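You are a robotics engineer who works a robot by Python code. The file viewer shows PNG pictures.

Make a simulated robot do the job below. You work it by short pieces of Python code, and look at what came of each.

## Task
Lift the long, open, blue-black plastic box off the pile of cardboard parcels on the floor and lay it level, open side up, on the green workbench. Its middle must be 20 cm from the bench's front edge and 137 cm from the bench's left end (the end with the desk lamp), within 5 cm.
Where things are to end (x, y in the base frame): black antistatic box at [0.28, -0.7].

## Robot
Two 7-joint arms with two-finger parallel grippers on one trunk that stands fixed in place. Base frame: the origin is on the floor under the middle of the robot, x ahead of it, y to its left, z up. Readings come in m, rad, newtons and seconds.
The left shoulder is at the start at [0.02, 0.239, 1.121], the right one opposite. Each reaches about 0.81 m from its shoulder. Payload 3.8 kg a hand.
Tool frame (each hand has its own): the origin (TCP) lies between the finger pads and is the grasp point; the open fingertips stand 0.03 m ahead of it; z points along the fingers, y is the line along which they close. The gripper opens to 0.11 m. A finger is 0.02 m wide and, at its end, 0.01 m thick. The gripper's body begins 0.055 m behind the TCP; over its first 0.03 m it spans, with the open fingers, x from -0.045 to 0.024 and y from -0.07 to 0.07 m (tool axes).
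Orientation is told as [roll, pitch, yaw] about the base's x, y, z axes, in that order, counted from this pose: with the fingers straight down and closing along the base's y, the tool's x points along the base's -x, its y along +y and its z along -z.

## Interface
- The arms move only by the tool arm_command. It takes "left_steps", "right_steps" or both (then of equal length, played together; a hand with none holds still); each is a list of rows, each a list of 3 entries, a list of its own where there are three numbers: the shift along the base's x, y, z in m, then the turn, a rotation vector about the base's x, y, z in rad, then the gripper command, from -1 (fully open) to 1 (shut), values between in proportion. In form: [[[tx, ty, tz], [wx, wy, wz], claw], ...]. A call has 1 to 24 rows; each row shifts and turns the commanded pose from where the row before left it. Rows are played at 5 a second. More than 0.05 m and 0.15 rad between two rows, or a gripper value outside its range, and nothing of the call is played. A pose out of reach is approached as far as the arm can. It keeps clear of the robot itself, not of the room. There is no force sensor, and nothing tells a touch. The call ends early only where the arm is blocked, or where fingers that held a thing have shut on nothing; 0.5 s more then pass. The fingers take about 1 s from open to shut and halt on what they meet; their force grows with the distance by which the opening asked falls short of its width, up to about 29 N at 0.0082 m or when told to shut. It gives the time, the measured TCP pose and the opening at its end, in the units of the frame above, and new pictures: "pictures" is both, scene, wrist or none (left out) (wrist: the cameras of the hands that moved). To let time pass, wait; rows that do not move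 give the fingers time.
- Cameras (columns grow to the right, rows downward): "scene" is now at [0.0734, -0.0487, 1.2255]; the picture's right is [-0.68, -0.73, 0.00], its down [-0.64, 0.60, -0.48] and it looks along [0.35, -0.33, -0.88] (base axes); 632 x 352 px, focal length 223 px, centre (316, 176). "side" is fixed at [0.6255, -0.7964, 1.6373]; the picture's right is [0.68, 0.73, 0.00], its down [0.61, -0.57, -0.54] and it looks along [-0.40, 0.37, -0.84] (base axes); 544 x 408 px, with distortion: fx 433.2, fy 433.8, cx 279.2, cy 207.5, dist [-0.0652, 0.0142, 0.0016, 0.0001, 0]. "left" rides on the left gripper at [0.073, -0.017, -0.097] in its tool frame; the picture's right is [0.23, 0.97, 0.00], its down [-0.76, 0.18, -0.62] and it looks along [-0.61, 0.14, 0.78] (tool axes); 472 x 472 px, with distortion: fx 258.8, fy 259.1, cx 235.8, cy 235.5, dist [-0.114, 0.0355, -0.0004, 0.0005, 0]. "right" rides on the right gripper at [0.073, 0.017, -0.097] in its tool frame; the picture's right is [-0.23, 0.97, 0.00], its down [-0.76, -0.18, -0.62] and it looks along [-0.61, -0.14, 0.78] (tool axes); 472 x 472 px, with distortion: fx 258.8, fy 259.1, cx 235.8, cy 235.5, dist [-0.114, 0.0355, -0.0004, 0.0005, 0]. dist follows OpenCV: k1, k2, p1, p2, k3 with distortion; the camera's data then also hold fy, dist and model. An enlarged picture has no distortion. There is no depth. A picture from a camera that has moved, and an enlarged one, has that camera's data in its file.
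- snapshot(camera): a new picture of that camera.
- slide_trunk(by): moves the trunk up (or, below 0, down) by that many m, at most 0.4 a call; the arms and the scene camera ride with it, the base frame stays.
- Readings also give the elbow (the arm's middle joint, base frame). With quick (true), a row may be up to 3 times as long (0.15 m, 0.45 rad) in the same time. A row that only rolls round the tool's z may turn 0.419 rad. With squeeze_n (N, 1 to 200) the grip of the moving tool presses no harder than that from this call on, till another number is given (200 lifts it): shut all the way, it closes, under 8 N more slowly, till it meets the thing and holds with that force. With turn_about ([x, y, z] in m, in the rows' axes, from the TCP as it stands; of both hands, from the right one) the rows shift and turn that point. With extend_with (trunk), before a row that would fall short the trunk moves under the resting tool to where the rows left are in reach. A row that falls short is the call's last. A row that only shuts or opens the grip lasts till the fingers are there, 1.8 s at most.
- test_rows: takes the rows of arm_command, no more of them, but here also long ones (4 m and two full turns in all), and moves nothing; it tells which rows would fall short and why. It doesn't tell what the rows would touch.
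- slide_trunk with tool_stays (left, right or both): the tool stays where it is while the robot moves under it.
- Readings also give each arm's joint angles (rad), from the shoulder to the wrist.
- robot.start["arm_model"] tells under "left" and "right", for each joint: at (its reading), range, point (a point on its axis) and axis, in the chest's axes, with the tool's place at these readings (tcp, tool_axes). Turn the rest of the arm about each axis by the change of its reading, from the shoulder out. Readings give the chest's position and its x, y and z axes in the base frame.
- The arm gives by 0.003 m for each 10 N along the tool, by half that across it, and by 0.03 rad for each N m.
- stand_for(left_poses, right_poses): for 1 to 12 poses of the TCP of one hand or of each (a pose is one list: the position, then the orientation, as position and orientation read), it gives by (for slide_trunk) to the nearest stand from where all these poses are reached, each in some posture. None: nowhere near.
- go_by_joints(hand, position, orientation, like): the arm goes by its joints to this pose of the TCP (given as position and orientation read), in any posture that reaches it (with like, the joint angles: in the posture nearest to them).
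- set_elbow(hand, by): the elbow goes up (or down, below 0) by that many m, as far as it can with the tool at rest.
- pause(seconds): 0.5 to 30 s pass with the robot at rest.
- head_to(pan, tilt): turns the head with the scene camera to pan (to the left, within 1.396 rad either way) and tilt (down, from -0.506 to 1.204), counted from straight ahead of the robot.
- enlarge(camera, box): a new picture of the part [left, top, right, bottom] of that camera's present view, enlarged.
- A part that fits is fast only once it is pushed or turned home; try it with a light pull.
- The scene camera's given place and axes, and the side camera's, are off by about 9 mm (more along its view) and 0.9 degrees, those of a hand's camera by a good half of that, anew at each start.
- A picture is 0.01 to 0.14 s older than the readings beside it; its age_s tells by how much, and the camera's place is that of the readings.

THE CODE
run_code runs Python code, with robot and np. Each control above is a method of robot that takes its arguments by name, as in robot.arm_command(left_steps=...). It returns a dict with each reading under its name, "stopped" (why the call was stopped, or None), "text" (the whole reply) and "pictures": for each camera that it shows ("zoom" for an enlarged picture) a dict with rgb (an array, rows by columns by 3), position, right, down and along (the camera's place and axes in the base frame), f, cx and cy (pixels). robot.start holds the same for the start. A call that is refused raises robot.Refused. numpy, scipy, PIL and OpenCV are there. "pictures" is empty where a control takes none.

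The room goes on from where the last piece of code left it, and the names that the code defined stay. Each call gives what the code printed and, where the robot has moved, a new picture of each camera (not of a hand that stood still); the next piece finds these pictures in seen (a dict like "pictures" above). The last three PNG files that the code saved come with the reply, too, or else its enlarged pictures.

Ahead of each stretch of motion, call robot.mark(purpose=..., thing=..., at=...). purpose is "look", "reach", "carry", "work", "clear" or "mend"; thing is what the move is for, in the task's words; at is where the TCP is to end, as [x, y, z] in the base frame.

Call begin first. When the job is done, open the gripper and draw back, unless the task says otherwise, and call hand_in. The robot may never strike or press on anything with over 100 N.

Request:
begin()

```text
The code runs in /workdir/runs/start0.
time_s: 0.0
left_position: [0.4193, -0.0473, 1.0509]
left_orientation: [-0.001, 0.0, 0.0]
left_gripper_width: 0.11
left_joint angles: [1.719, 0.075, -1.384, 1.442, -1.447, 1.784, -1.747]
left_elbow: [0.3428, 0.2322, 1.1752]
right_position: [0.3989, -0.4276, 1.0452]
right_orientation: [-0.001, -0.001, -0.002]
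right_gripper_width: 0.1099
right_joint angles: [1.33, 1.234, -0.911, 1.778, -1.562, 2.011, -2.621]
right_elbow: [0.1503, -0.5368, 1.1074]
trunk travel left (down, up): [-0.218, 0.352]
chest position: [0.0002, -0.0005, 1.1217]
chest axes: [[1.0, -0.0004, 0.0], [0.0004, 1.0, 0.0], [0.0, 0.0, 1.0]]
head pan, tilt: [-0.749, 1.066]
at 0 s; pictures: scene, right, left, side
```

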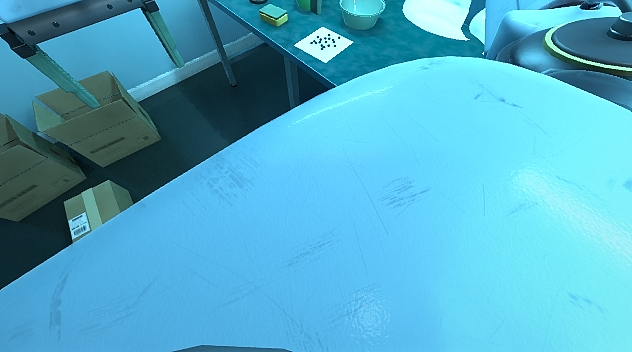

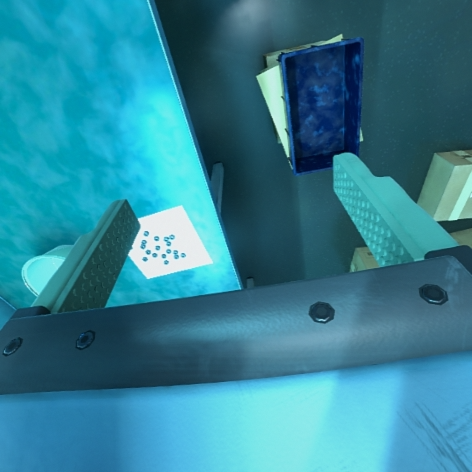

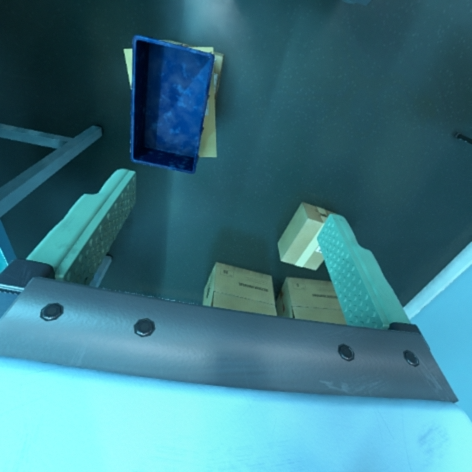

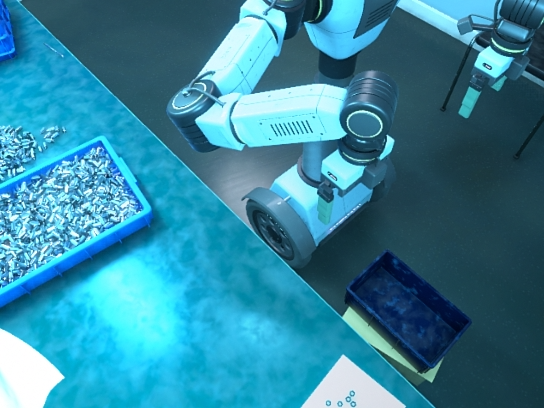

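```python
import pprint
s=robot.start
for k,v in s.items():
    if k not in('pictures','text'): print(k, v)
for c,p in s['pictures'].items():
    print(c,{k:(v if k!='rgb' else v.shape) for k,v in p.items()})
z1=robot.enlarge(camera='side',box=[320,230,500,400])
z2=robot.enlarge(camera='left',box=[95,20,255,180])
z3=robot.enlarge(camera='right',box=[235,20,395,180])
for z in (z1,z2,z3): print({k:(v if k!='rgb' else v.shape) for k,v in z['pictures']['zoom'].items()})
```

```text
stopped None
time_s 0.0
left_position [0.4193, -0.0473, 1.0509]
left_orientation [-0.001, 0.0, 0.0]
left_gripper_width 0.11
left_joint angles [1.719, 0.075, -1.384, 1.442, -1.447, 1.784, -1.747]
left_elbow [0.3428, 0.2322, 1.1752]
right_position [0.3989, -0.4276, 1.0452]
right_orientation [-0.001, -0.001, -0.002]
right_gripper_width 0.1099
right_joint angles [1.33, 1.234, -0.911, 1.778, -1.562, 2.011, -2.621]
right_elbow [0.1503, -0.5368, 1.1074]
trunk travel left (down, up) [-0.218, 0.352]
chest position [0.0002, -0.0005, 1.1217]
chest axes [[1.0, -0.0004, 0.0], [0.0004, 1.0, 0.0], [0.0, 0.0, 1.0]]
head pan, tilt [-0.749, 1.066]
arm_model {'left': {'at': [1.71967, 0.0747, -1.38457, 1.44147, -1.44601, 1.78373, -1.74742], 'range': [[-1.15192, 2.96706], [-0.40143, 2.56563], [-2.56563, 2.56563], [0.03491, 2.51327], [-2.86234, 2.86234], [-2.00713, 2.00713], [-3.00197, 3.00197]], 'point': [[0.02, 0.1698, 0.0], [0.02, 0.2388, 0.0], [0.1154, 0.246, 0.0143], [0.3393, 0.2339, 0.0534], [0.3844, 0.1482, 0.0772], [0.4192, -0.0465, 0.1199], [0.4192, -0.0465, 0.0649]], 'axis': [[0.0, -1.0, 0.0], [-0.1483, 0.0, 0.9889], [-0.9862, -0.0747, -0.1479], [0.1594, -0.1846, -0.9698], [-0.172, 0.9621, -0.2114], [0.9844, 0.176, 0.0], [-0.0001, 0.0001, 1.0]], 'slides': [False, False, False, False, False, False, False], 'tcp':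 [0.4192, -0.0465, -0.0701], 'tool_axes': [[-1.0, -0.0003, -0.0001], [-0.0003, 1.0, -0.0001], [0.0001, -0.0001, -1.0]]}, 'right': {'at': [1.32959, 1.2343, -0.91019, 1.77762, -1.56137, 2.00992, -2.62218], 'range': [[-1.15192, 2.96706], [-0.40143, 2.56563], [-2.56563, 2.56563], [0.03491, 2.51327], [-2.86234, 2.86234], [-2.00713, 2.00713], [-3.00197, 3.00197]], 'point': [[0.02, -0.1698, 0.0], [0.02, -0.2388, 0.0], [0.051, -0.3301, -0.0076], [0.1491, -0.5354, -0.0131], [0.2385, -0.5184, 0.0277], [0.3976, -0.4275, 0.1137], [0.3976, -0.4275, 0.0587]], 'axis': [[0.0, -1.0, 0.0], [-0.2388, 0.0, -0.9711], [0.3206, -0.9439, -0.0789], [-0.3738, -0.2026, 0.9051], [0.7859, 0.4491, 0.4251], [-0.4961, 0.8683, -0.0002], [0.0, -0.0002, -1.0]], 'slides': [False, False, False, False, False, False, False], 'tcp': [0.3976, -0.4276, -0.0763], 'tool_axes': [[-1.0, 0.0003, 0.0], [0.0003, 1.0, -0.0002], [0.0, -0.0002, -1.0]]}}
scene {'position': array([ 0.0734, -0.0487,  1.2255]), 'right': array([-0.6811, -0.7321,  0.    ]), 'down': array([-0.6407,  0.5961, -0.4839]), 'along': array([ 0.3543, -0.3296, -0.8751]), 'f': 223.2, 'cx': 316.0, 'cy': 176.0, 'age_s': 0.033, 'rgb': (352, 632, 3)}
right {'position': array([ 0.3255, -0.411 ,  1.1429]), 'right': array([ 2.274e-01,  9.738e-01, -2.000e-04]), 'down': array([ 0.7619, -0.1778,  0.623 ]), 'along': array([ 0.6065, -0.1418, -0.7823]), 'f': 258.8, 'cx': 235.8, 'cy': 235.5, 'fy': 259.1, 'dist': array([-0.114 ,  0.0355, -0.0004,  0.0005,  0.    ]), 'model': 'radial', 'age_s': 0.028, 'rgb': (472, 472, 3)}
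left {'position': array([ 0.3447, -0.0631,  1.1487]), 'right': array([-0.2276,  0.9738, -0.0017]), 'down': array([0.7617, 0.1792, 0.6227]), 'along': array([ 0.6067,  0.1404, -0.7824]), 'f': 258.8, 'cx': 235.8, 'cy': 235.5, 'fy': 259.1, 'dist': array([-0.114 ,  0.0355, -0.0004,  0.0005,  0.    ]), 'model': 'radial', 'age_s': 0.033, 'rgb': (472, 472, 3)}
side {'position': array([ 0.6255, -0.7964,  1.6373]), 'right': array([0.6814, 0.7319, 0.    ]), 'down': array([ 0.6141, -0.5718, -0.5441]), 'along': array([-0.3982,  0.3708, -0.839 ]), 'f': 433.2, 'cx': 279.2, 'cy': 207.5, 'fy': 433.8, 'dist': array([-0.0652,  0.0142,  0.0016,  0.0001,  0.    ]), 'model': 'radial', 'age_s': 0.025, 'rgb': (408, 544, 3)}
{'position': array([ 0.6255, -0.7964,  1.6373]), 'right': array([0.6814, 0.7319, 0.    ]), 'down': array([ 0.6141, -0.5718, -0.5441]), 'along': array([-0.3982,  0.3708, -0.839 ]), 'f': 1016.2, 'cx': -41.9, 'cy': -52.9, 'age_s': 0.025, 'rgb': (410, 544, 3)}
{'position': array([ 0.3447, -0.0631,  1.1487]), 'right': array([-0.2276,  0.9738, -0.0017]), 'down': array([0.7617, 0.1792, 0.6227]), 'along': array([ 0.6067,  0.1404, -0.7824]), 'f': 681.1, 'cx': 411.6, 'cy': 618.6, 'age_s': 0.033, 'rgb': (472, 472, 3)}
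{'position': array([ 0.3255, -0.411 ,  1.1429]), 'right': array([ 2.274e-01,  9.738e-01, -2.000e-04]), 'down': array([ 0.7619, -0.1778,  0.623 ]), 'along': array([ 0.6065, -0.1418, -0.7823]), 'f': 679.8, 'cx': 8.6, 'cy': 618.4, 'age_s': 0.028, 'rgb': (472, 472, 3)}
at 0 s; pictures: 002_zoom.png, 003_zoom.png, 004_zoom.png
```

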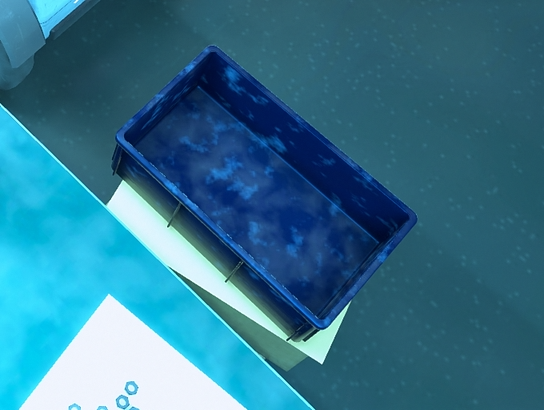

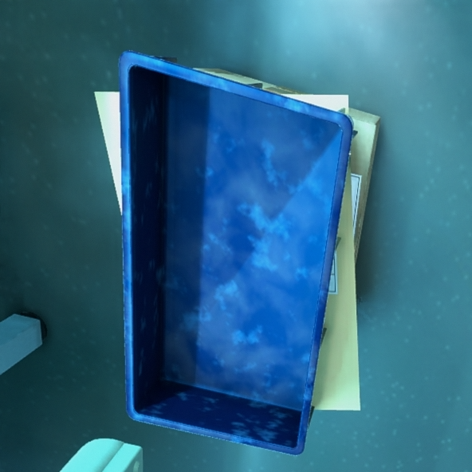

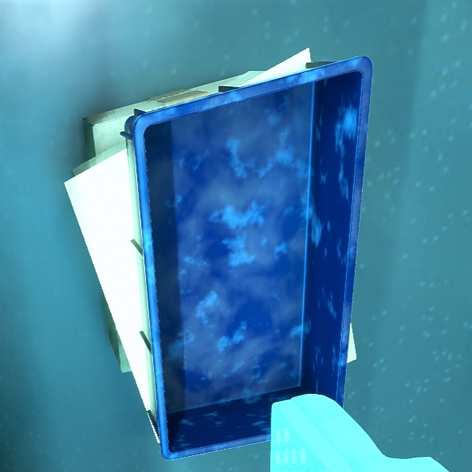

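```python
import cv2
def ray(p,uv):
    u,v=uv
    fy=p.get('fy',p['f'])
    if 'dist' in p and p['dist'] is not None:
        K=np.array([[p['f'],0,p['cx']],[0,fy,p['cy']],[0,0,1]])
        x,y=cv2.undistortPoints(np.array([[[u,v]]],float),K,np.array(p['dist'],float))[0,0]
    else:
        x=(u-p['cx'])/p['f'];y=(v-p['cy'])/fy
    d=x*np.array(p['right'])+y*np.array(p['down'])+np.array(p['along'])
    return np.array(p['position'],float),d/np.linalg.norm(d)
def tri(obs):
    A=np.zeros((3,3));b=np.zeros(3);rs=[ray(p,uv) for p,uv in obs]
    for o,d in rs:
        M=np.eye(3)-np.outer(d,d);A+=M;b+=M@o
    X=np.linalg.solve(A,b)
    return X,[float(np.linalg.norm(np.cross(X-o,d))) for o,d in rs]
def onz(p,uv,z):
    o,d=ray(p,uv);return o+d*(z-o[2])/d[2]
def proj(p,X):
    d=np.array(X)-p['position'];x=d@p['right']/(d@p['along']);y=d@p['down']/(d@p['along'])
    if 'dist' in p and p['dist'] is not None:
        k1,k2,p1,p2,k3=p['dist'];r=x*x+y*y;k=1+k1*r+k2*r*r+k3*r**3
        x,y=x*k+2*p1*x*y+p2*(r+2*x*x),y*k+p1*(r+2*y*y)+2*p2*x*y
    return np.array([p['cx']+p['f']*x,p['cy']+p.get('fy',p['f'])*y])
np.set_printoptions(precision=4,suppress=True)
S,L,R=[z['pictures']['zoom'] for z in (z1,z2,z3)]
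cs={'A':[(S,(113,137)),(L,(120,49)),(R,(130,118))],'B':[(S,(212,43)),(L,(355,116)),(R,(374,54))],'C':[(S,(420,217)),(L,(303,457))],'D':[(S,(323,331)),(L,(127,418)),(R,(163,460))]}
P={}
for k,o in cs.items():
    P[k],e=tri(o);print(k,P[k],np.array(e))
    if len(o)==3: print('   wrist only',tri(o[1:]))
for a,b in ('AB','BC','CD','DA'): print(a,b,np.linalg.norm(P[a]-P[b]))
z4=robot.enlarge(camera='side',box=[230,290,400,408])
z5=robot.enlarge(camera='right',box=[90,150,260,320])
z6=robot.enlarge(camera='scene',box=[200,0,500,130])
```

```text
A [ 0.3833 -0.3081  0.3994] [0.0082 0.0003 0.008 ]
   wrist only (array([ 0.3809, -0.3119,  0.388 ]), [0.0029608303360493574, 0.00296083033604943])
B [ 0.3843 -0.1055  0.3988] [0.0062 0.002  0.0043]
   wrist only (array([ 0.382 , -0.1071,  0.3966]), [0.0012288618355776294, 0.0012288618355776487])
C [ 0.7167 -0.1076  0.4056] [0.0028 0.0028]
D [ 0.7141 -0.3093  0.4026] [0.0073 0.0007 0.0067]
   wrist only (array([ 0.717 , -0.3131,  0.3917]), [0.001990967787894753, 0.0019909677878947956])
A B 0.2025889380360239
B C 0.33250796192662674
C D 0.2017828160435019
D A 0.3307796352354583
at 0 s; pictures: 005_zoom.png, 006_zoom.png, 007_zoom.png
```

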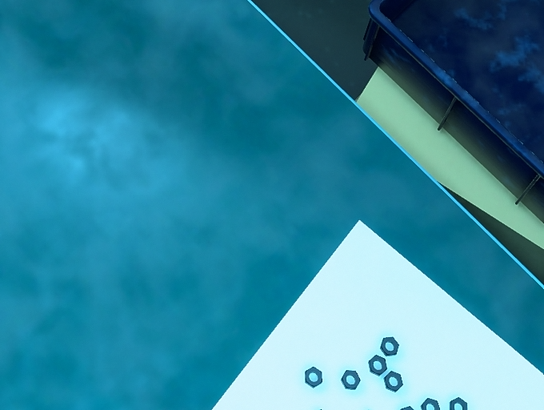

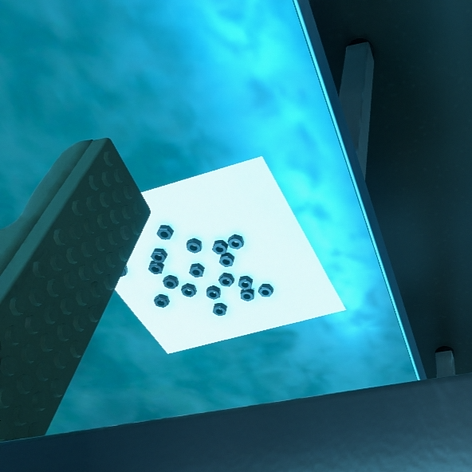

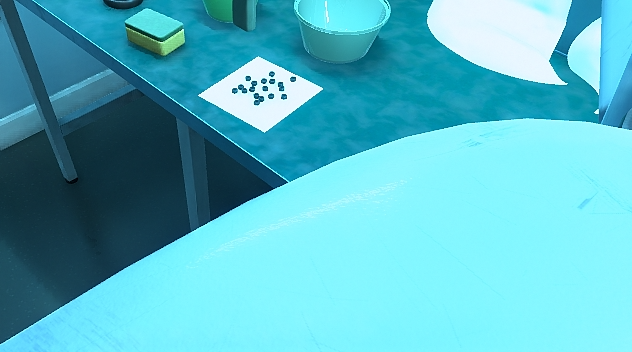

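```python
S2,R2,C2=[z['pictures']['zoom'] for z in (z4,z5,z6)]
print(tri([(S2,(359.5,220)),(R2,(262,156)),(C2,(264.5,132))]))
print(tri([(S2,(359.5,220)),(R2,(262,156))]))
print(tri([(R2,(346,310)),(C2,(198,95))]))
print(tri([(R2,(167,353)),(C2,(257,56))]))
pic=s['pictures']
def ortho(p,z,x0,x1,y0,y1,res=0.002):
    xs=np.arange(x0,x1,res);ys=np.arange(y1,y0,-res)
    X,Y=np.meshgrid(xs,ys);W=np.stack([X,Y,np.full_like(X,z)],-1).reshape(-1,3)
    uv=proj(p,W);front=((W-p['position'])@p['along'])>0.05
    u=np.where(front,uv[0],-1).reshape(X.shape).astype('f4');v=uv[1].reshape(X.shape).astype('f4')
    im=cv2.remap(p['rgb'],u,v,cv2.INTER_LINEAR)
    for x in np.arange(np.ceil(x0*10)/10,x1,0.1):
        c=int((x-x0)/res);cv2.line(im,(c,0),(c,im.shape[0]),(255,255,0),1);cv2.putText(im,'%.1f'%x,(c+2,12),0,0.4,(255,0,0))
    for y in np.arange(np.ceil(y0*10)/10,y1,0.1):
        r=int((y1-y)/res);cv2.line(im,(0,r),(im.shape[1],r),(255,255,0),1);cv2.putText(im,'%.1f'%y,(2,r-2),0,0.4,(255,0,0))
    return im
from PIL import Image
zb=tri([(S2,(359.5,220)),(R2,(262,156)),(C2,(264.5,132))])[0][2]
Image.fromarray(ortho(pic['side'],zb,-0.5,0.9,-1.3,-0.3)).save('o1.png')
Image.fromarray(ortho(pic['right'],zb,-0.1,1.3,-1.3,-0.3)).save('o2.png')
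Image.fromarray(ortho(pic['scene'],zb,0.2,1.9,-1.3,-0.3)).save('o3.png')
```

```text
(array([ 0.5498, -0.5519,  0.7532]), [0.0007616849335528061, 0.012887016493541653, 0.012274800036408979])
(array([ 0.5451, -0.5555,  0.7515]), [0.0067442185782376745, 0.006744218578237512])
(array([ 0.7146, -0.5471,  0.7389]), [0.010316490882902039, 0.010316490882901916])
(array([ 0.7356, -0.7146,  0.7357]), [0.014090907830479867, 0.01409090783047992])
at 0 s; pictures: o1.png, o2.png, o3.png
```

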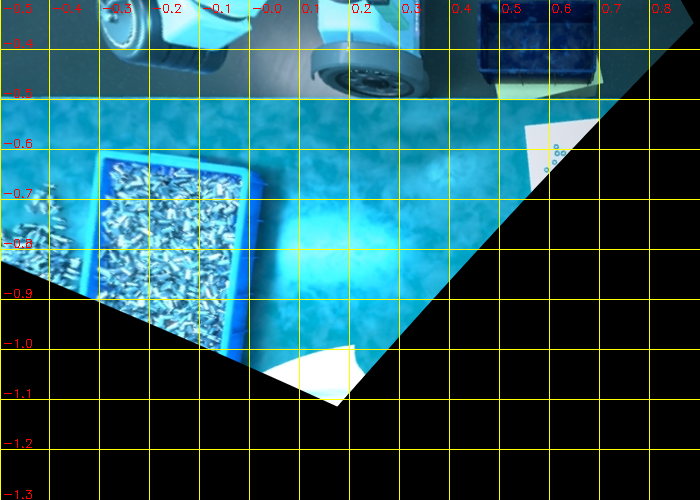

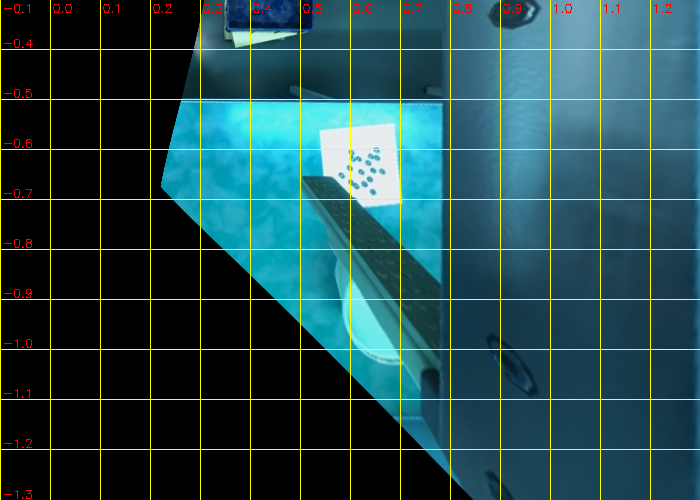

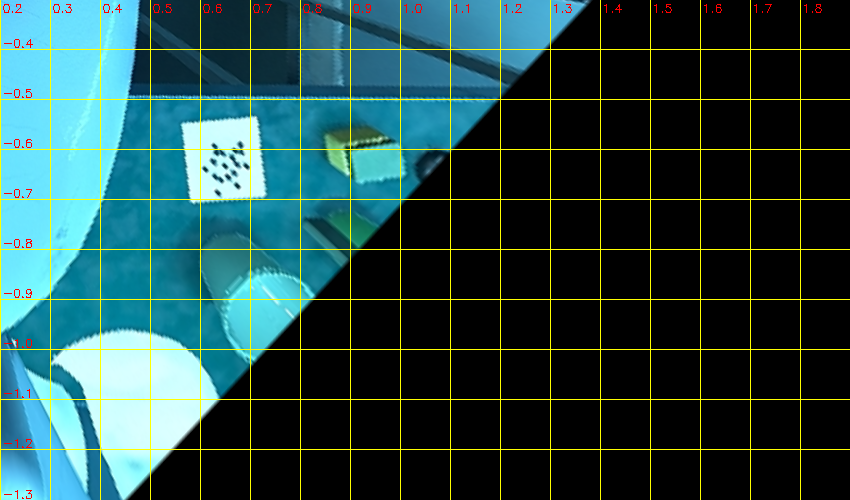

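```python
z7=robot.enlarge(camera='side',box=[340,285,440,380])
z8=robot.enlarge(camera='right',box=[265,35,345,115])
z9=robot.enlarge(camera='left',box=[120,100,205,185])
```

```text
at 0 s; pictures: 008_zoom.png, 009_zoom.png, 010_zoom.png
```

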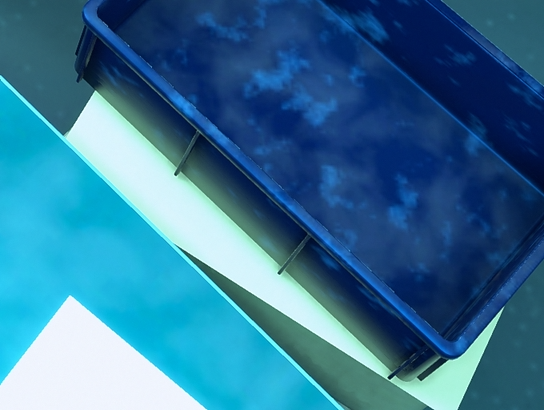

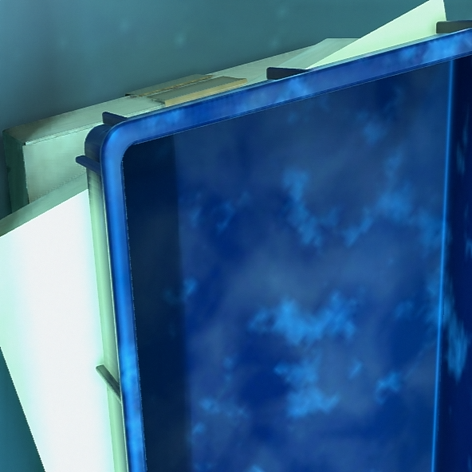

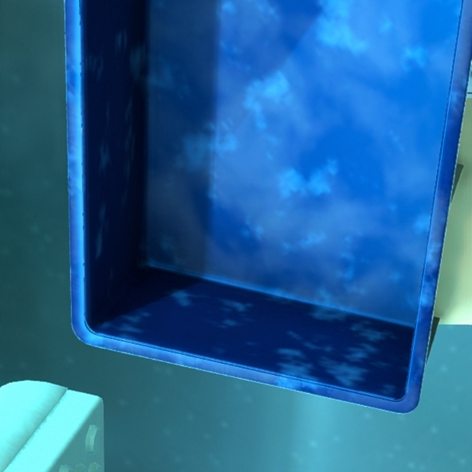

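```python
L3=z9['pictures']['zoom'];S3=z7['pictures']['zoom'];R3=z8['pictures']['zoom']
print('floor far +y',tri([(L3,(414,327)),(R,(302,386)),(S,(380,243))]))
print('floor far +y',tri([(L3,(414,327)),(R,(302,386))]))
print('rib1 bottom',tri([(S3,(176,175)),(R3,(98,367))]))
for uv in [(199,131),(308,236)]: print('rib top',onz(S3,uv,0.39))
print('rim width',onz(L3,(67,150),0.395),onz(L3,(84,150),0.395),onz(L3,(435,190),0.395),onz(L3,(452,190),0.395))
from scipy.spatial.transform import Rotation as Rot
from scipy.optimize import least_squares
M=s['arm_model']['right']
R0=np.diag([-1.,1,-1])
def fk(q,M=M):
    Rr=np.eye(3);t=np.zeros(3);pts=[]
    for i in range(7):
        p=np.array(M['point'][i]);a=np.array(M['axis'][i]);a=a/np.linalg.norm(a)
        pts.append(Rr@p+t)
        Ri=Rot.from_rotvec(a*(q[i]-M['at'][i])).as_matrix()
        t=Rr@(p-Ri@p)+t;Rr=Rr@Ri
    return Rr@np.array(M['tcp'])+t,Rr@np.array(M['tool_axes']).T,np.array(pts)
def ori2R(o): return Rot.from_euler('xyz',o).as_matrix()@R0
def R2ori(Rm): return Rot.from_matrix(Rm@R0).as_euler('xyz')
q=np.array(M['at']);
for q4 in (0.035,0.2,0.4,0.6,0.8):
    q[3]=q4;p,_,pts=fk(q);print(q4,np.linalg.norm(pts[5]-pts[1]))
def Rg(tilt,yaw=np.pi,az=0):
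    return Rot.from_euler('z',az).as_matrix()@Rot.from_euler('y',-tilt).as_matrix()@Rot.from_euler('z',yaw).as_matrix()@R0
for y in (-0.112,-0.305):
  for t in (0,10,15,20,25):
    Rm=Rg(np.radians(t));p=np.array([0.55,y,0.375])
    w=p-0.19*Rm[:,2]
    r=robot.stand_for(right_poses=[list(p)+list(R2ori(Rm))])
    print(y,t,np.linalg.norm(w-[0.02,-0.239,0.904]),r['text'])
```

```text
floor far +y (array([ 0.7048, -0.1225,  0.3029]), [0.0037086862816795795, 0.00436668159661947, 0.007633012776589466])
floor far +y (array([ 0.7006, -0.1253,  0.305 ]), [0.0010646840029003948, 0.0010646840029004104])
rib1 bottom (array([ 0.5001, -0.3045,  0.2871]), [0.007361072015710327, 0.007361072015710416])
rib top [ 0.5044 -0.3008  0.39  ]
rib top [ 0.6026 -0.3028  0.39  ]
rim width [ 0.6087 -0.3129  0.395 ] [ 0.6067 -0.304   0.395 ] [ 0.5843 -0.1176  0.395 ] [ 0.5822 -0.1085  0.395 ]
0.035 0.6209857159305255
0.2 0.6228568545605404
0.4 0.6194544376891775
0.6 0.6098725504246919
0.8 0.5942074098044617
-0.112 0 0.641833311693932 by: None
-0.112 10 0.6164667083528244 by: None
-0.112 15 0.6055356593262893 by: None
-0.112 20 0.595978298685302 by: None
-0.112 25 0.5879359580220586 by: None
-0.305 0 0.6325954473437191 by: None
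-0.305 10 0.6068428153215347 by: None
-0.305 15 0.595735205200871 by: None
-0.305 20 0.5860180308692107 by: None
-0.305 25 0.5778370797511316 by: -0.2
at 0 s; pictures: scene, side
```

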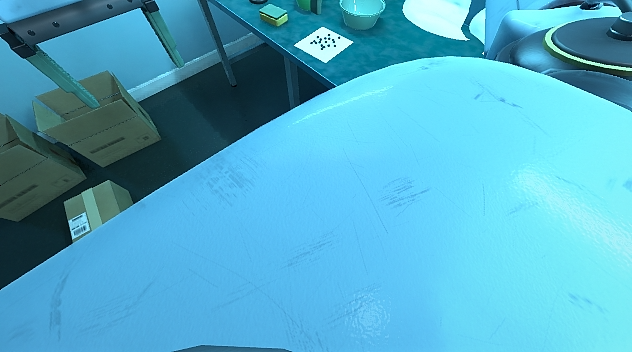

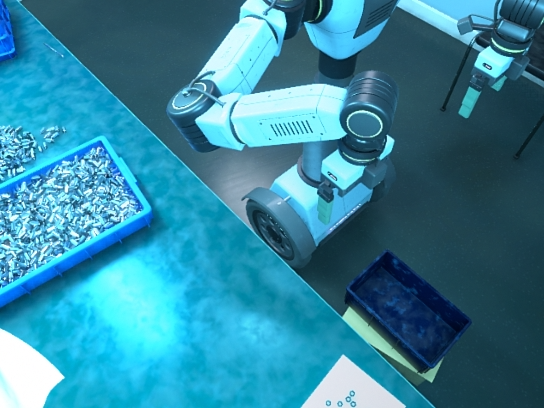

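```python
def path_rows(poses,grip):
    rows=[]
    for (p0,Ra),(p1,Rb),g in zip(poses[:-1],poses[1:],np.broadcast_to(grip,(len(poses)-1,))):
        rows.append([list(map(float,p1-p0)),list(map(float,Rot.from_matrix(Rb@Ra.T).as_rotvec())),float(g)])
    return rows
p0=np.array(s['right_position'])
for yaw in (0,-np.pi):
  for t in (12,15,20):
    pg=np.array([0.55,-0.305,0.372+0.215])
    ps=[(p0+(pg-p0)*u,Rg(np.radians(t)*u,yaw*u)) for u in np.linspace(0,1,13)]
    r=robot.test_rows(right_steps=path_rows(ps,-1))
    print(yaw,t,r['text'])
print(r.keys())
```

```text
0 12 every row is in reach
0 15 every row is in reach
0 20 every row is in reach
-3.141592653589793 12 every row is in reach
-3.141592653589793 15 every row is in reach
-3.141592653589793 20 every row is in reach
dict_keys(['stopped', 'text', 'every row is in reach', 'pictures'])
at 0 s; pictures: scene, side
```

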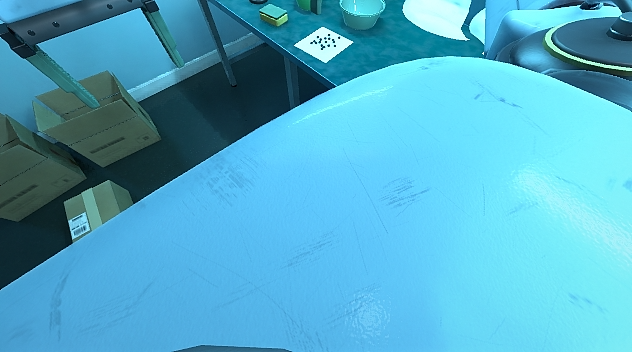

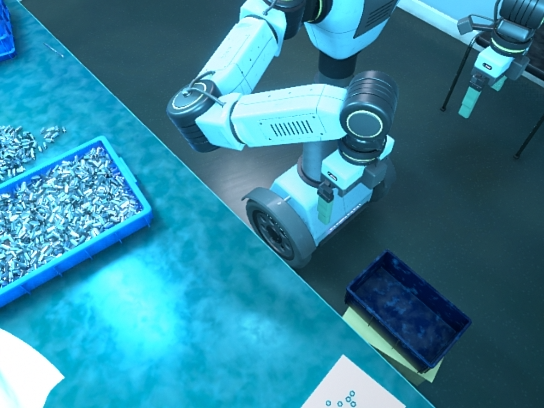

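```python
lo,hi=np.array(M['range']).T
def ik(p,Rm,zc,q0):
    def f(q):
        a,b,_=fk(q)
        return np.r_[a+[0,0,zc]-p,0.3*Rot.from_matrix(b@Rm.T).as_rotvec(),0.003*(q-q0)]
    r=least_squares(f,np.clip(q0,lo+1e-3,hi-1e-3),bounds=(lo,hi));return r.x,np.linalg.norm(r.fun[:6])
t=np.radians(17)
for yaw,az in ((0,-np.pi/2),(-np.pi,-np.pi/2),(-np.pi,0)):
    print('yaw',yaw,'az',az)
    q=np.array(M['at']);zc=1.1217
    pg=np.array([0.55,-0.305,0.587])
    ps=[(p0+(pg-p0)*u,Rg(t*u,yaw*u)) for u in np.linspace(0,1,7)]
    pu=np.array([0.52,-0.33,0.92])
    ps+=[(pg+(pu-pg)*u,Rg(t,yaw)) for u in np.linspace(0,1,5)[1:]]
    pe=np.array([0.28,-0.7,0.92])+Rot.from_euler('z',az).apply([0,-0.097,0])
    ps+=[(pu+(pe-pu)*u,Rg(t,yaw,az*u)) for u in np.linspace(0,1,7)[1:]]
    ps+=[(pe-[0,0,0.1],Rg(t,yaw,az))]
    for p,Rm in ps:
        q,e=ik(p,Rm,zc,q);print(p.round(2),q.round(2),(fk(q)[2][3]+[0,0,zc]).round(2),round(e,4))
    print(robot.test_rows(right_steps=path_rows(ps,-1))['text'])
```

```text
yaw 0 az -1.5707963267948966
[ 0.4  -0.43  1.05] [ 1.34  1.23 -0.92  1.77 -1.56  2.01 -2.62] [ 0.15 -0.54  1.11] 0.0
[ 0.42 -0.41  0.97] [ 1.19  1.21 -0.98  1.81 -1.67  1.78 -2.6 ] [ 0.15 -0.53  1.09] 0.0
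[ 0.45 -0.39  0.89] [ 1.07  1.14 -1.05  1.77 -1.81  1.58 -2.58] [ 0.16 -0.52  1.06] 0.0
[ 0.47 -0.37  0.82] [ 0.97  1.04 -1.11  1.67 -1.95  1.4  -2.56] [ 0.18 -0.5   1.03] 0.0
[ 0.5  -0.35  0.74] [ 0.89  0.9  -1.17  1.49 -2.08  1.22 -2.57] [ 0.2  -0.47  0.99] 0.0
[ 0.52 -0.33  0.66] [ 0.83  0.72 -1.21  1.23 -2.17  1.03 -2.6 ] [ 0.22 -0.43  0.95] 0.0
[ 0.55 -0.3   0.59] [ 0.8   0.47 -1.22  0.79 -2.18  0.8  -2.75] [ 0.24 -0.36  0.92] 0.0001
[ 0.54 -0.31  0.67] [ 0.85  0.68 -1.2   1.21 -2.21  1.01 -2.58] [ 0.23 -0.42  0.95] 0.0
[ 0.54 -0.32  0.75] [ 0.93  0.82 -1.17  1.46 -2.16  1.19 -2.52] [ 0.22 -0.46  0.99] 0.0
[ 0.53 -0.32  0.84] [ 1.03  0.91 -1.11  1.62 -2.07  1.36 -2.5 ] [ 0.21 -0.48  1.02] 0.0
[ 0.52 -0.33  0.92] [ 1.15  0.96 -1.05  1.7  -1.97  1.53 -2.49] [ 0.22 -0.49  1.05] 0.0
[ 0.46 -0.39  0.92] [ 1.08  1.19 -1.03  1.88 -1.95  1.51 -2.26] [ 0.15 -0.53  1.07] 0.0
[ 0.41 -0.45  0.92] [ 1.02  1.42 -1.04  1.99 -1.9   1.45 -2.06] [ 0.09 -0.55  1.1 ] 0.0
[ 0.35 -0.52  0.92] [ 0.99  1.65 -1.09  2.03 -1.85  1.36 -1.92] [ 0.03 -0.56  1.13] 0.0
[ 0.3  -0.58  0.92] [ 0.99  1.84 -1.18  2.02 -1.8   1.27 -1.82] [-0.02 -0.56  1.16] 0.0
[ 0.24 -0.64  0.92] [ 1.    1.98 -1.27  1.93 -1.75  1.21 -1.77] [-0.06 -0.55  1.18] 0.0
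[ 0.18 -0.7   0.92] [ 1.01  2.05 -1.35  1.78 -1.68  1.17 -1.74] [-0.08 -0.54  1.19] 0.0
[ 0.18 -0.7   0.82] [ 0.95  1.92 -1.58  1.7  -1.78  0.91 -1.62] [-0.05 -0.55  1.17] 0.0
every row is in reach
yaw -3.141592653589793 az -1.5707963267948966
[ 0.4  -0.43  1.05] [ 1.34  1.23 -0.92  1.77 -1.56  2.01 -2.62] [ 0.15 -0.54  1.11] 0.0
[ 0.42 -0.41  0.97] [ 1.18  1.21 -0.97  1.81 -1.68  1.78 -2.08] [ 0.15 -0.53  1.09] 0.0
[ 0.45 -0.39  0.89] [ 1.04  1.14 -1.01  1.77 -1.82  1.6  -1.53] [ 0.16 -0.52  1.05] 0.0
[ 0.47 -0.37  0.82] [ 0.9   1.02 -1.02  1.67 -1.98  1.44 -1.01] [ 0.18 -0.5   1.02] 0.0
[ 0.5  -0.35  0.74] [ 0.79  0.86 -1.    1.49 -2.14  1.29 -0.51] [ 0.19 -0.47  0.97] 0.0
[ 0.52 -0.33  0.66] [ 0.7   0.67 -0.95  1.23 -2.29  1.13 -0.07] [ 0.21 -0.42  0.93] 0.0
[ 0.55 -0.3   0.59] [ 0.69  0.41 -0.89  0.79 -2.39  0.9   0.29] [ 0.23 -0.35  0.9 ] 0.0
[ 0.54 -0.31  0.67] [ 0.68  0.6  -0.86  1.21 -2.38  1.14  0.43] [ 0.21 -0.4   0.92] 0.0
[ 0.54 -0.32  0.75] [ 0.72  0.72 -0.81  1.46 -2.32  1.34  0.5 ] [ 0.2  -0.44  0.94] 0.0
[ 0.53 -0.32  0.84] [ 0.81  0.8  -0.76  1.62 -2.23  1.52  0.54] [ 0.21 -0.46  0.97] 0.0
[ 0.52 -0.33  0.92] [ 0.93  0.84 -0.7   1.7  -2.13  1.7   0.56] [ 0.22 -0.47  1.  ] 0.0
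[ 0.46 -0.39  0.92] [ 0.77  1.06 -0.6   1.88 -2.08  1.69  0.8 ] [ 0.16 -0.51  1.02] 0.0
[ 0.41 -0.45  0.92] [ 0.61  1.35 -0.56  1.99 -1.97  1.56  1.04] [ 0.09 -0.55  1.07] 0.0
[ 0.35 -0.52  0.92] [ 0.58  1.68 -0.71  2.03 -1.83  1.31  1.24] [ 0.03 -0.56  1.15] 0.0
[ 0.3  -0.58  0.92] [ 0.62  1.91 -0.91  2.02 -1.74  1.13  1.35] [-0.01 -0.55  1.2 ] 0.0
[ 0.24 -0.64  0.92] [ 0.65  2.04 -1.08  1.93 -1.65  1.04  1.4 ] [-0.04 -0.54  1.23] 0.0
[ 0.18 -0.7   0.92] [ 0.68  2.1  -1.21  1.78 -1.55  0.99  1.41] [-0.06 -0.53  1.24] 0.0
[ 0.18 -0.7   0.82] [ 0.62  1.93 -1.38  1.7  -1.7   0.79  1.55] [-0.03 -0.55  1.2 ] 0.0
every row is in reach
yaw -3.141592653589793 az 0
[ 0.4  -0.43  1.05] [ 1.34  1.23 -0.92  1.77 -1.56  2.01 -2.62] [ 0.15 -0.54  1.11] 0.0
[ 0.42 -0.41  0.97] [ 1.18  1.21 -0.97  1.81 -1.68  1.78 -2.08] [ 0.15 -0.53  1.09] 0.0
[ 0.45 -0.39  0.89] [ 1.04  1.14 -1.01  1.77 -1.82  1.6  -1.53] [ 0.16 -0.52  1.05] 0.0
[ 0.47 -0.37  0.82] [ 0.9   1.02 -1.02  1.67 -1.98  1.44 -1.01] [ 0.18 -0.5   1.02] 0.0
[ 0.5  -0.35  0.74] [ 0.79  0.86 -1.    1.49 -2.14  1.29 -0.51] [ 0.19 -0.47  0.97] 0.0
[ 0.52 -0.33  0.66] [ 0.7   0.67 -0.95  1.23 -2.29  1.13 -0.07] [ 0.21 -0.42  0.93] 0.0
[ 0.55 -0.3   0.59] [ 0.69  0.41 -0.89  0.79 -2.39  0.9   0.29] [ 0.23 -0.35  0.9 ] 0.0
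[ 0.54 -0.31  0.67] [ 0.68  0.6  -0.86  1.21 -2.38  1.14  0.43] [ 0.21 -0.4   0.92] 0.0
[ 0.54 -0.32  0.75] [ 0.72  0.72 -0.81  1.46 -2.32  1.34  0.5 ] [ 0.2  -0.44  0.94] 0.0
[ 0.53 -0.32  0.84] [ 0.81  0.8  -0.76  1.62 -2.23  1.52  0.54] [ 0.21 -0.46  0.97] 0.0
[ 0.52 -0.33  0.92] [ 0.93  0.84 -0.7   1.7  -2.13  1.7   0.56] [ 0.22 -0.47  1.  ] 0.0
[ 0.48 -0.41  0.92] [ 0.8   1.08 -0.61  1.77 -2.    1.61  0.46] [ 0.16 -0.51  1.02] 0.0
[ 0.44 -0.49  0.92] [ 0.65  1.34 -0.55  1.76 -1.83  1.43  0.31] [ 0.09 -0.55  1.07] 0.0
[ 0.4  -0.56  0.92] [ 0.57  1.59 -0.65  1.67 -1.59  1.2   0.1 ] [ 0.05 -0.56  1.12] 0.0
[ 0.36 -0.64  0.92] [ 0.58  1.72 -0.8   1.5  -1.37  1.08 -0.2 ] [ 0.02 -0.56  1.16] 0.0
[ 0.32 -0.72  0.92] [ 0.61  1.74 -0.89  1.24 -1.2   1.1  -0.52] [ 0.02 -0.56  1.16] 0.0
[ 0.28 -0.8   0.92] [ 0.66  1.61 -0.83  0.79 -1.21  1.27 -0.86] [ 0.04 -0.56  1.13] 0.0001
[ 0.28 -0.8   0.82] [ 0.51  1.46 -0.87  0.65 -1.08  1.1  -0.98] [ 0.06 -0.56  1.08] 0.0
every row is in reach
at 0 s; pictures: scene, side
```

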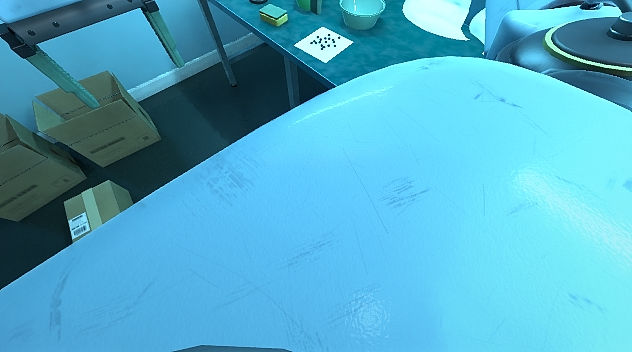

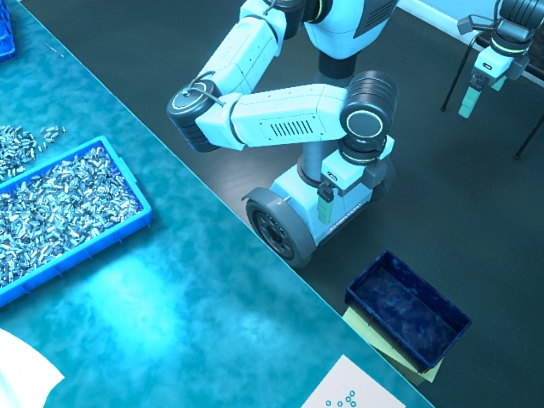

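```python
def ease(u): return u*u*(3-2*u)
def trap(n,k=3):
    w=np.minimum(1,np.minimum(np.arange(1,n+1),np.arange(n,0,-1))/k);return np.r_[0,np.cumsum(w)/w.sum()]
t=np.radians(17)
p1=np.array([0.537,-0.306,0.625])
us=trap(24,3)
ps=[]
for u in us:
    h=1-(1-u)**2
    ps.append((p0+(p1-p0)*np.array([h,h,u]),Rg(t*u,-np.pi*u)))
rows=path_rows(ps,-1)
print(max(np.linalg.norm(r[0]) for r in rows),max(np.linalg.norm(r[1]) for r in rows))
tr=robot.test_rows(right_steps=rows);print(tr['text'])
if tr['text'].startswith('every'):
    robot.mark(purpose='reach',thing='blue-black plastic box',at=[0.55,-0.306,0.372])
    r1=robot.arm_command(right_steps=rows,pictures='none');print(r1['text'])
```

```text
0.024653056293144047 0.14343404325575648
every row is in reach
time_s: 5.2
left_position: [0.4193, -0.0473, 1.051]
left_orientation: [-0.001, 0.0, 0.0]
left_gripper_width: 0.11
left_joint angles: [1.721, 0.073, -1.384, 1.44, -1.445, 1.785, -1.749]
left_elbow: [0.3401, 0.2368, 1.1729]
right_position: [0.5367, -0.3049, 0.6249]
right_orientation: [0.004, 0.297, -3.139]
right_gripper_width: 0.1099
right_joint angles: [0.688, 0.567, -0.976, 1.087, -2.363, 1.004, 0.452]
right_elbow: [0.2136, -0.3906, 0.9107]
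right joints allow a turn about the tool's z of: [2.967, -3.665]
trunk travel left (down, up): [-0.218, 0.352]
chest position: [0.0002, -0.0001, 1.1201]
chest axes: [[1.0, 0.0, 0.0], [0.0, 1.0, 0.0], [0.0, 0.0, 1.0]]
head pan, tilt: [-0.749, 1.066]
at 5 s; pictures: scene, right, side
```

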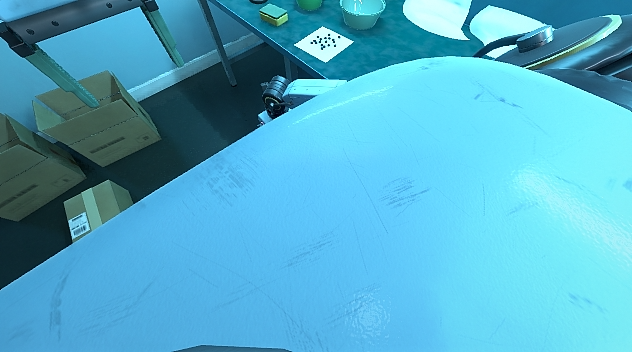

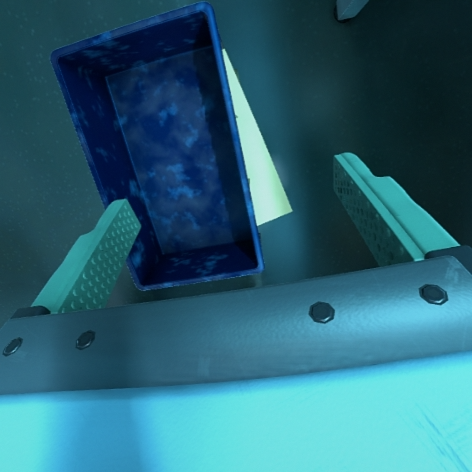

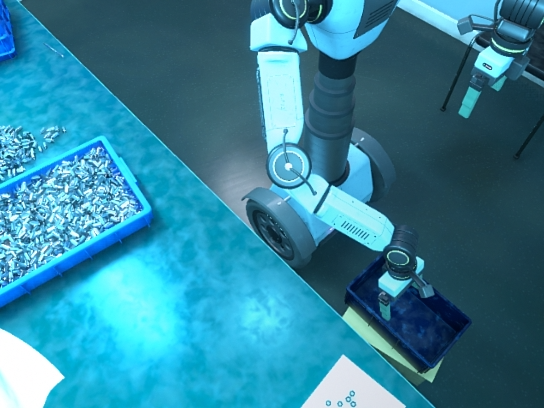

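```python
W1=seen['right'];Sd1=seen['side']
za=robot.enlarge(camera='right',box=[20,0,320,300])['pictures']['zoom']
zs=robot.enlarge(camera='side',box=[230,100,380,230])['pictures']['zoom']
q=np.array(r1['right_joint angles']);_,_,pts=fk(q);pts=pts+[0,0,1.12]
ax=np.cross(pts[3]-pts[1],pts[5]-pts[3]);ax/=np.linalg.norm(ax);print(ax,pts)
for d in (0,0.04,0.06,0.08,0.1): print(d,pts[3]+ax*d,proj(zs,pts[3]+ax*d))
for k in P: print(k,proj(za,P[k]))
```

```text
[ 0.4486 -0.4728  0.7584] [[ 0.02   -0.1698  1.12  ]
 [ 0.02   -0.2388  1.12  ]
 [ 0.0718 -0.2908  1.057 ]
 [ 0.2138 -0.3913  0.9103]
 [ 0.3021 -0.3799  0.8652]
 [ 0.4807 -0.3053  0.806 ]
 [ 0.4968 -0.3054  0.7535]]
0 [ 0.2138 -0.3913  0.9103] [213.754  208.5573]
0.04 [ 0.2318 -0.4102  0.9406] [212.3279 210.8876]
0.06 [ 0.2407 -0.4197  0.9558] [211.5659 212.1328]
0.08 [ 0.2497 -0.4291  0.9709] [210.7681 213.4364]
0.1 [ 0.2587 -0.4386  0.9861] [209.932  214.8026]
A [389.3032 421.4671]
B [208.0516 449.5116]
C [61.1034 96.5595]
D [312.2358  22.9214]
at 5 s; pictures: 036_zoom.png, 037_zoom.png
```

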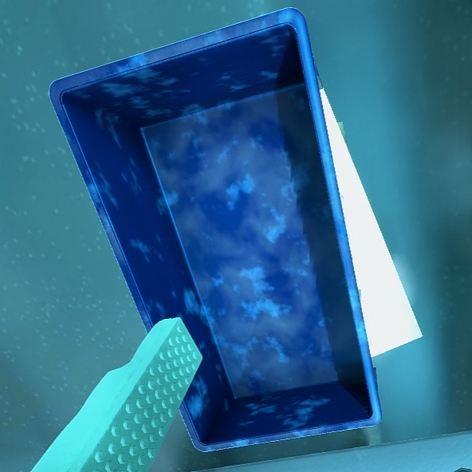

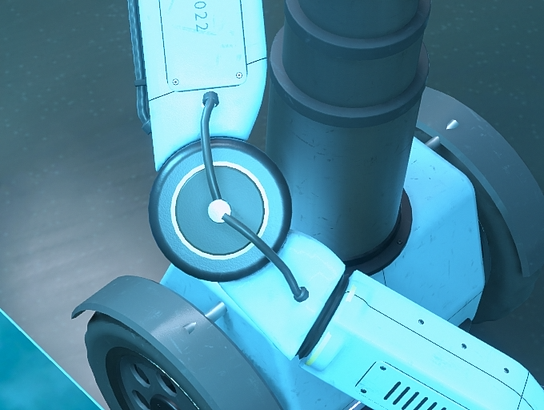

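```python
print(zs['f'],72/zs['f']*0.88)
new={'A':(383,423),'B':(199,454),'C':(46,82),'D':(301,4)}
for k in new:
    o=[x for x in cs[k] if x[0] is not S]+[(za,new[k])]
    X,e=tri(o);print(k,X,np.array(e),onz(za,new[k],0.40),onz(za,new[k],0.395))
print('floor',tri([(L3,(414,327)),(R,(302,386)),(za,(141,128))]))
```

```text
1356.4 0.04671188439988204
A [ 0.3806 -0.3077  0.396 ] [0.0033 0.006  0.0066] [ 0.383  -0.3014  0.4   ] [ 0.3802 -0.3011  0.395 ]
B [ 0.383  -0.1055  0.4064] [0.0011 0.0059 0.0069] [ 0.3812 -0.094   0.4   ] [ 0.3783 -0.0906  0.395 ]
C [ 0.7171 -0.1083  0.414 ] [0.0065 0.0065] [ 0.7306 -0.0967  0.4   ] [ 0.7329 -0.0934  0.395 ]
D [ 0.7191 -0.3098  0.3971] [0.0032 0.0073 0.0104] [ 0.7273 -0.304   0.4   ] [ 0.7295 -0.3037  0.395 ]
floor (array([ 0.7019, -0.1239,  0.3139]), [0.0037844028985421457, 0.006907657405815512, 0.01056522102625768])
at 5 s; pictures: none, as the robot has not moved
```

```python
robot.mark(purpose='reach',thing='blue-black plastic box',at=[0.551,-0.303,0.378])
r2=robot.slide_trunk(by=-0.205);print(r2['text'])
```

```text
time_s: 8.2
left_position: [0.4189, -0.0461, 0.8481]
left_orientation: [-0.001, 0.0, 0.0]
left_gripper_width: 0.11
left_joint angles: [1.724, 0.075, -1.388, 1.442, -1.442, 1.782, -1.747]
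left_elbow: [0.3367, 0.2302, 0.9718]
right_position: [0.5369, -0.306, 0.4198]
right_orientation: [0.004, 0.297, -3.139]
right_gripper_width: 0.1099
right_joint angles: [0.689, 0.569, -0.983, 1.089, -2.361, 1.002, 0.457]
right_elbow: [0.2142, -0.3905, 0.7057]
trunk travel left (down, up): [-0.013, 0.557]
chest position: [0.0, -0.0001, 0.915]
chest axes: [[1.0, 0.0, -0.0001], [0.0, 1.0, 0.0], [0.0001, 0.0, 1.0]]
head pan, tilt: [-0.749, 1.066]
at 8 s; pictures: scene, right, left, side
```

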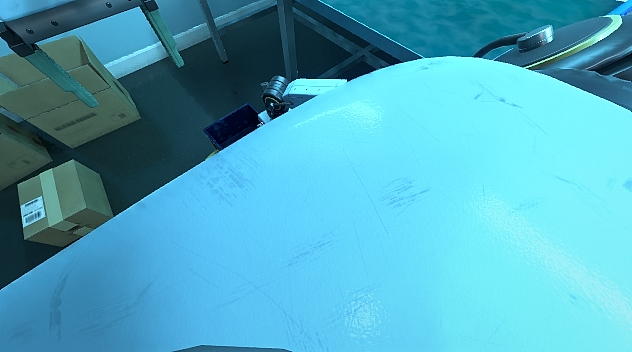

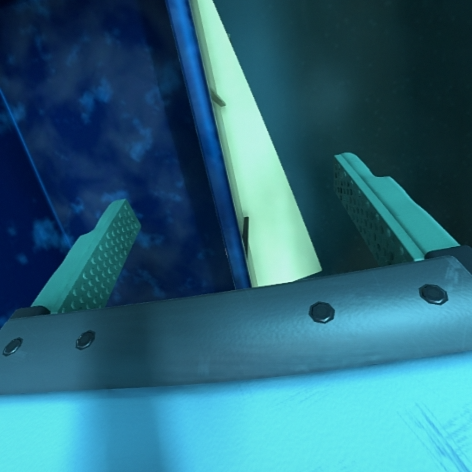

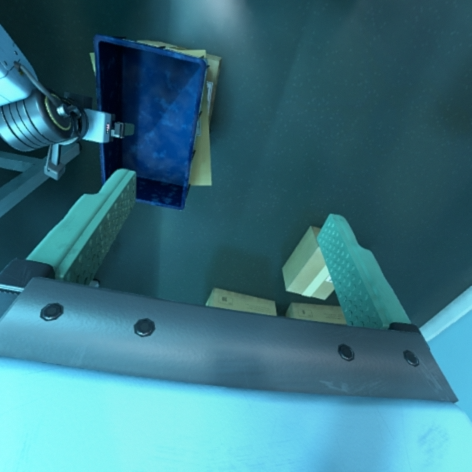

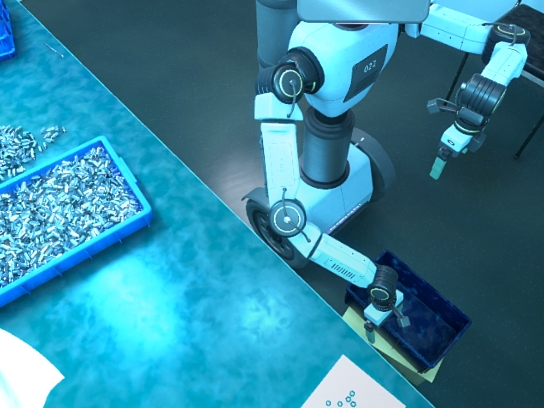

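```python
W2=seen['right'];L2=seen['left'];Sd2=seen['side']
zb_=robot.enlarge(camera='right',box=[80,0,380,300])['pictures']['zoom']
zl=robot.enlarge(camera='left',box=[40,25,230,215])['pictures']['zoom']
zs2=robot.enlarge(camera='side',box=[320,260,450,370])['pictures']['zoom']
pt=np.array(r2['right_position']);Rt=ori2R(r2['right_orientation'])
for nm,c in (('right',zb_),('left',zl),('side',zs2)):
    print(nm,[proj(c,pt+Rt@np.array([x,y,0.03])).round(0) for x in(0.01,-0.01) for y in(-0.055,0.055)])
```

```text
right [array([109., 323.]), array([390., 263.]), array([130., 362.]), array([390., 311.])]
left [array([230., 282.]), array([102., 254.]), array([231., 259.]), array([101., 229.])]
side [array([316., 207.]), array([228., 301.]), array([296., 193.]), array([208., 285.])]
at 8 s; pictures: 040_zoom.png, 041_zoom.png, 042_zoom.png
```

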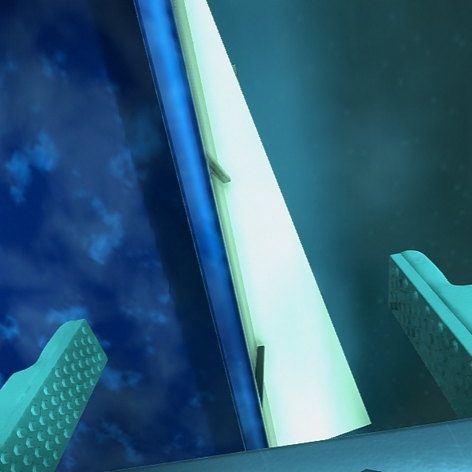

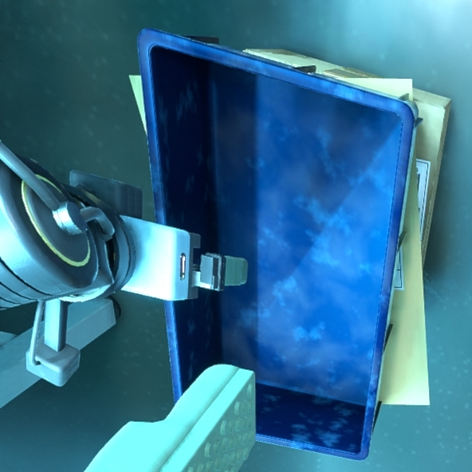

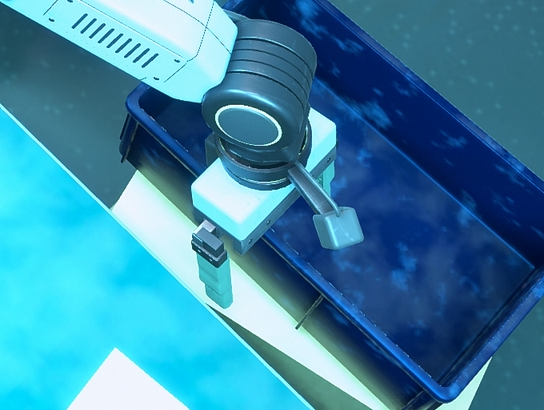

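```python
camof={}
for n,l in (('side',[S,S2,S3,zs2,zs]),('left',[L,L3,zl]),('right',[R,R2,R3,za,zb_]),('scene',[C2])):
    for c in l: camof[id(c)]=n
obs={k:list(cs[k])+[(za,new[k])] for k in 'ABCD'}
obs['A']+=[(zl,(138,26)),(zs2,(122,100))];obs['B']+=[(zl,(416,104))];obs['C']+=[(zl,(368,462))];obs['D']+=[(zs2,(447,407))]
free={'FC':[(L3,(414,327)),(R,(302,386)),(za,(141,128)),(S,(380,243))],
'PA':[(L,(94,92)),(R,(64,182)),(za,(422,336)),(zb_,(371,424)),(zl,(129,75))],
'PB':[(L,(348,95)),(R,(308,48)),(zl,(412,79))],
'PC':[(L,(360,410)),(zl,(429,405)),(R,(356,359))],
'r1':[(S3,(176,175)),(R3,(98,367)),(zb_,(261,346))],
'r2':[(S3,(279,273)),(zb_,(229,181)),(zs2,(297,329))],
'sh':[(S2,(359.5,220)),(R2,(262,156)),(C2,(264.5,132))]}
fing=[(zb_,(0.01,-1,0),(85,320)),(zb_,(0.01,1,0),(390,255)),(zb_,(-0.01,-1,0),(108,359)),(zb_,(-0.01,1,0),(389,304)),(zl,(0,-1,0.009),(247,271)),(zs2,(0,1,0.009),(216,301))]
names=['side','left','right','scene']
def corr(c,e):
    B=np.array([c['right'],c['down'],c['along']]).T;Bn=B@Rot.from_rotvec(e[3:]).as_matrix()
    d=dict(c);d['position']=c['position']+B@e[:3];d['right'],d['down'],d['along']=Bn.T;return d
def corners(b):
    cx,cy,z,l,w,a=b;Rz=Rot.from_euler('z',a)
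    return {k:np.array([cx,cy,z])+Rz.apply([sx*l/2,sy*w/2,0]) for k,(sx,sy) in zip('ABCD',((-1,-1),(-1,1),(1,1),(1,-1)))}
def res(x):
    E={n:x[6*i:6*i+6] for i,n in enumerate(names)};out=[]
    for n in names:
        k=1 if n in('side','scene') else 0.55
        out+=list(E[n]/(k*np.array([.005,.005,.008,.009,.009,.009])))
    Cn=corners(x[24:30])
    for k in obs:
        for c,uv in obs[k]: out+=list((proj(corr(c,E[camof[id(c)]]),Cn[k])-uv)/2)
    for j,k in enumerate(free):
        for c,uv in free[k]: out+=list((proj(corr(c,E[camof[id(c)]]),x[31+3*j:34+3*j])-uv)/1.5)
    for c,(fx,sy,ex),uv in fing: out+=list((proj(corr(c,E[camof[id(c)]]),pt+Rt@np.array([fx,sy*(x[30]+ex),0.03]))-uv)/3)
    out.append((x[30]-0.055)/0.001)
    return np.array(out)
x0=np.r_[np.zeros(24),0.55,-0.207,0.4,0.335,0.203,0,0.055,np.concatenate([tri(v)[0] for v in free.values()])]
sol=least_squares(res,x0,x_scale=0.01,loss='soft_l1');x=sol.x
sd=np.sqrt(np.diag(np.linalg.inv(sol.jac.T@sol.jac)))
E={n:x[6*i:6*i+6] for i,n in enumerate(names)}
print(E);print('box',x[24:31],sd[24:31]);print(np.sqrt(np.mean(sol.fun**2)),np.abs(sol.fun).max())
for j,k in enumerate(free): print(k,x[31+3*j:34+3*j],sd[31+3*j:34+3*j])
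box=x[24:30].copy()
cz=corr(zb_,E['right'])
for uv in ((134,0),(171,0),(245,450),(267,447)): print(onz(cz,uv,box[2]))
```

```text
{'side': array([-0.0023,  0.0009, -0.0012,  0.0013, -0.0022,  0.0012]), 'left': array([-0.0057,  0.0001, -0.0019, -0.0049,  0.0033,  0.0029]), 'right': array([ 0.004 ,  0.    ,  0.0088, -0.0028,  0.0056,  0.0006]), 'scene': array([ 0.0038,  0.0018,  0.0017, -0.0058,  0.0123,  0.0043])}
box [ 0.5509 -0.2089  0.4068  0.3295  0.1986 -0.0066  0.0559] [0.0008 0.0009 0.0027 0.0017 0.0014 0.0043 0.0008]
0.5822352272361924 2.07239499627589
FC [ 0.7031 -0.1258  0.3127] [0.0019 0.0018 0.0046]
PA [ 0.4314 -0.368   0.2978] [0.0009 0.001  0.003 ]
PB [ 0.3774 -0.1233  0.2945] [0.0013 0.0016 0.006 ]
PC [ 0.6916 -0.0537  0.2964] [0.0033 0.0022 0.0071]
r1 [ 0.5013 -0.3053  0.2963] [0.0008 0.0009 0.0035]
r2 [ 0.5993 -0.3068  0.2979] [0.0009 0.0012 0.0056]
sh [ 0.5464 -0.5533  0.7486] [0.0015 0.0013 0.003 ]
[ 0.6322 -0.3011  0.4068]
[ 0.6299 -0.3103  0.4068]
[ 0.4958 -0.2998  0.4068]
[ 0.4957 -0.3084  0.4068]
at 8 s; pictures: none, as the robot has not moved
```

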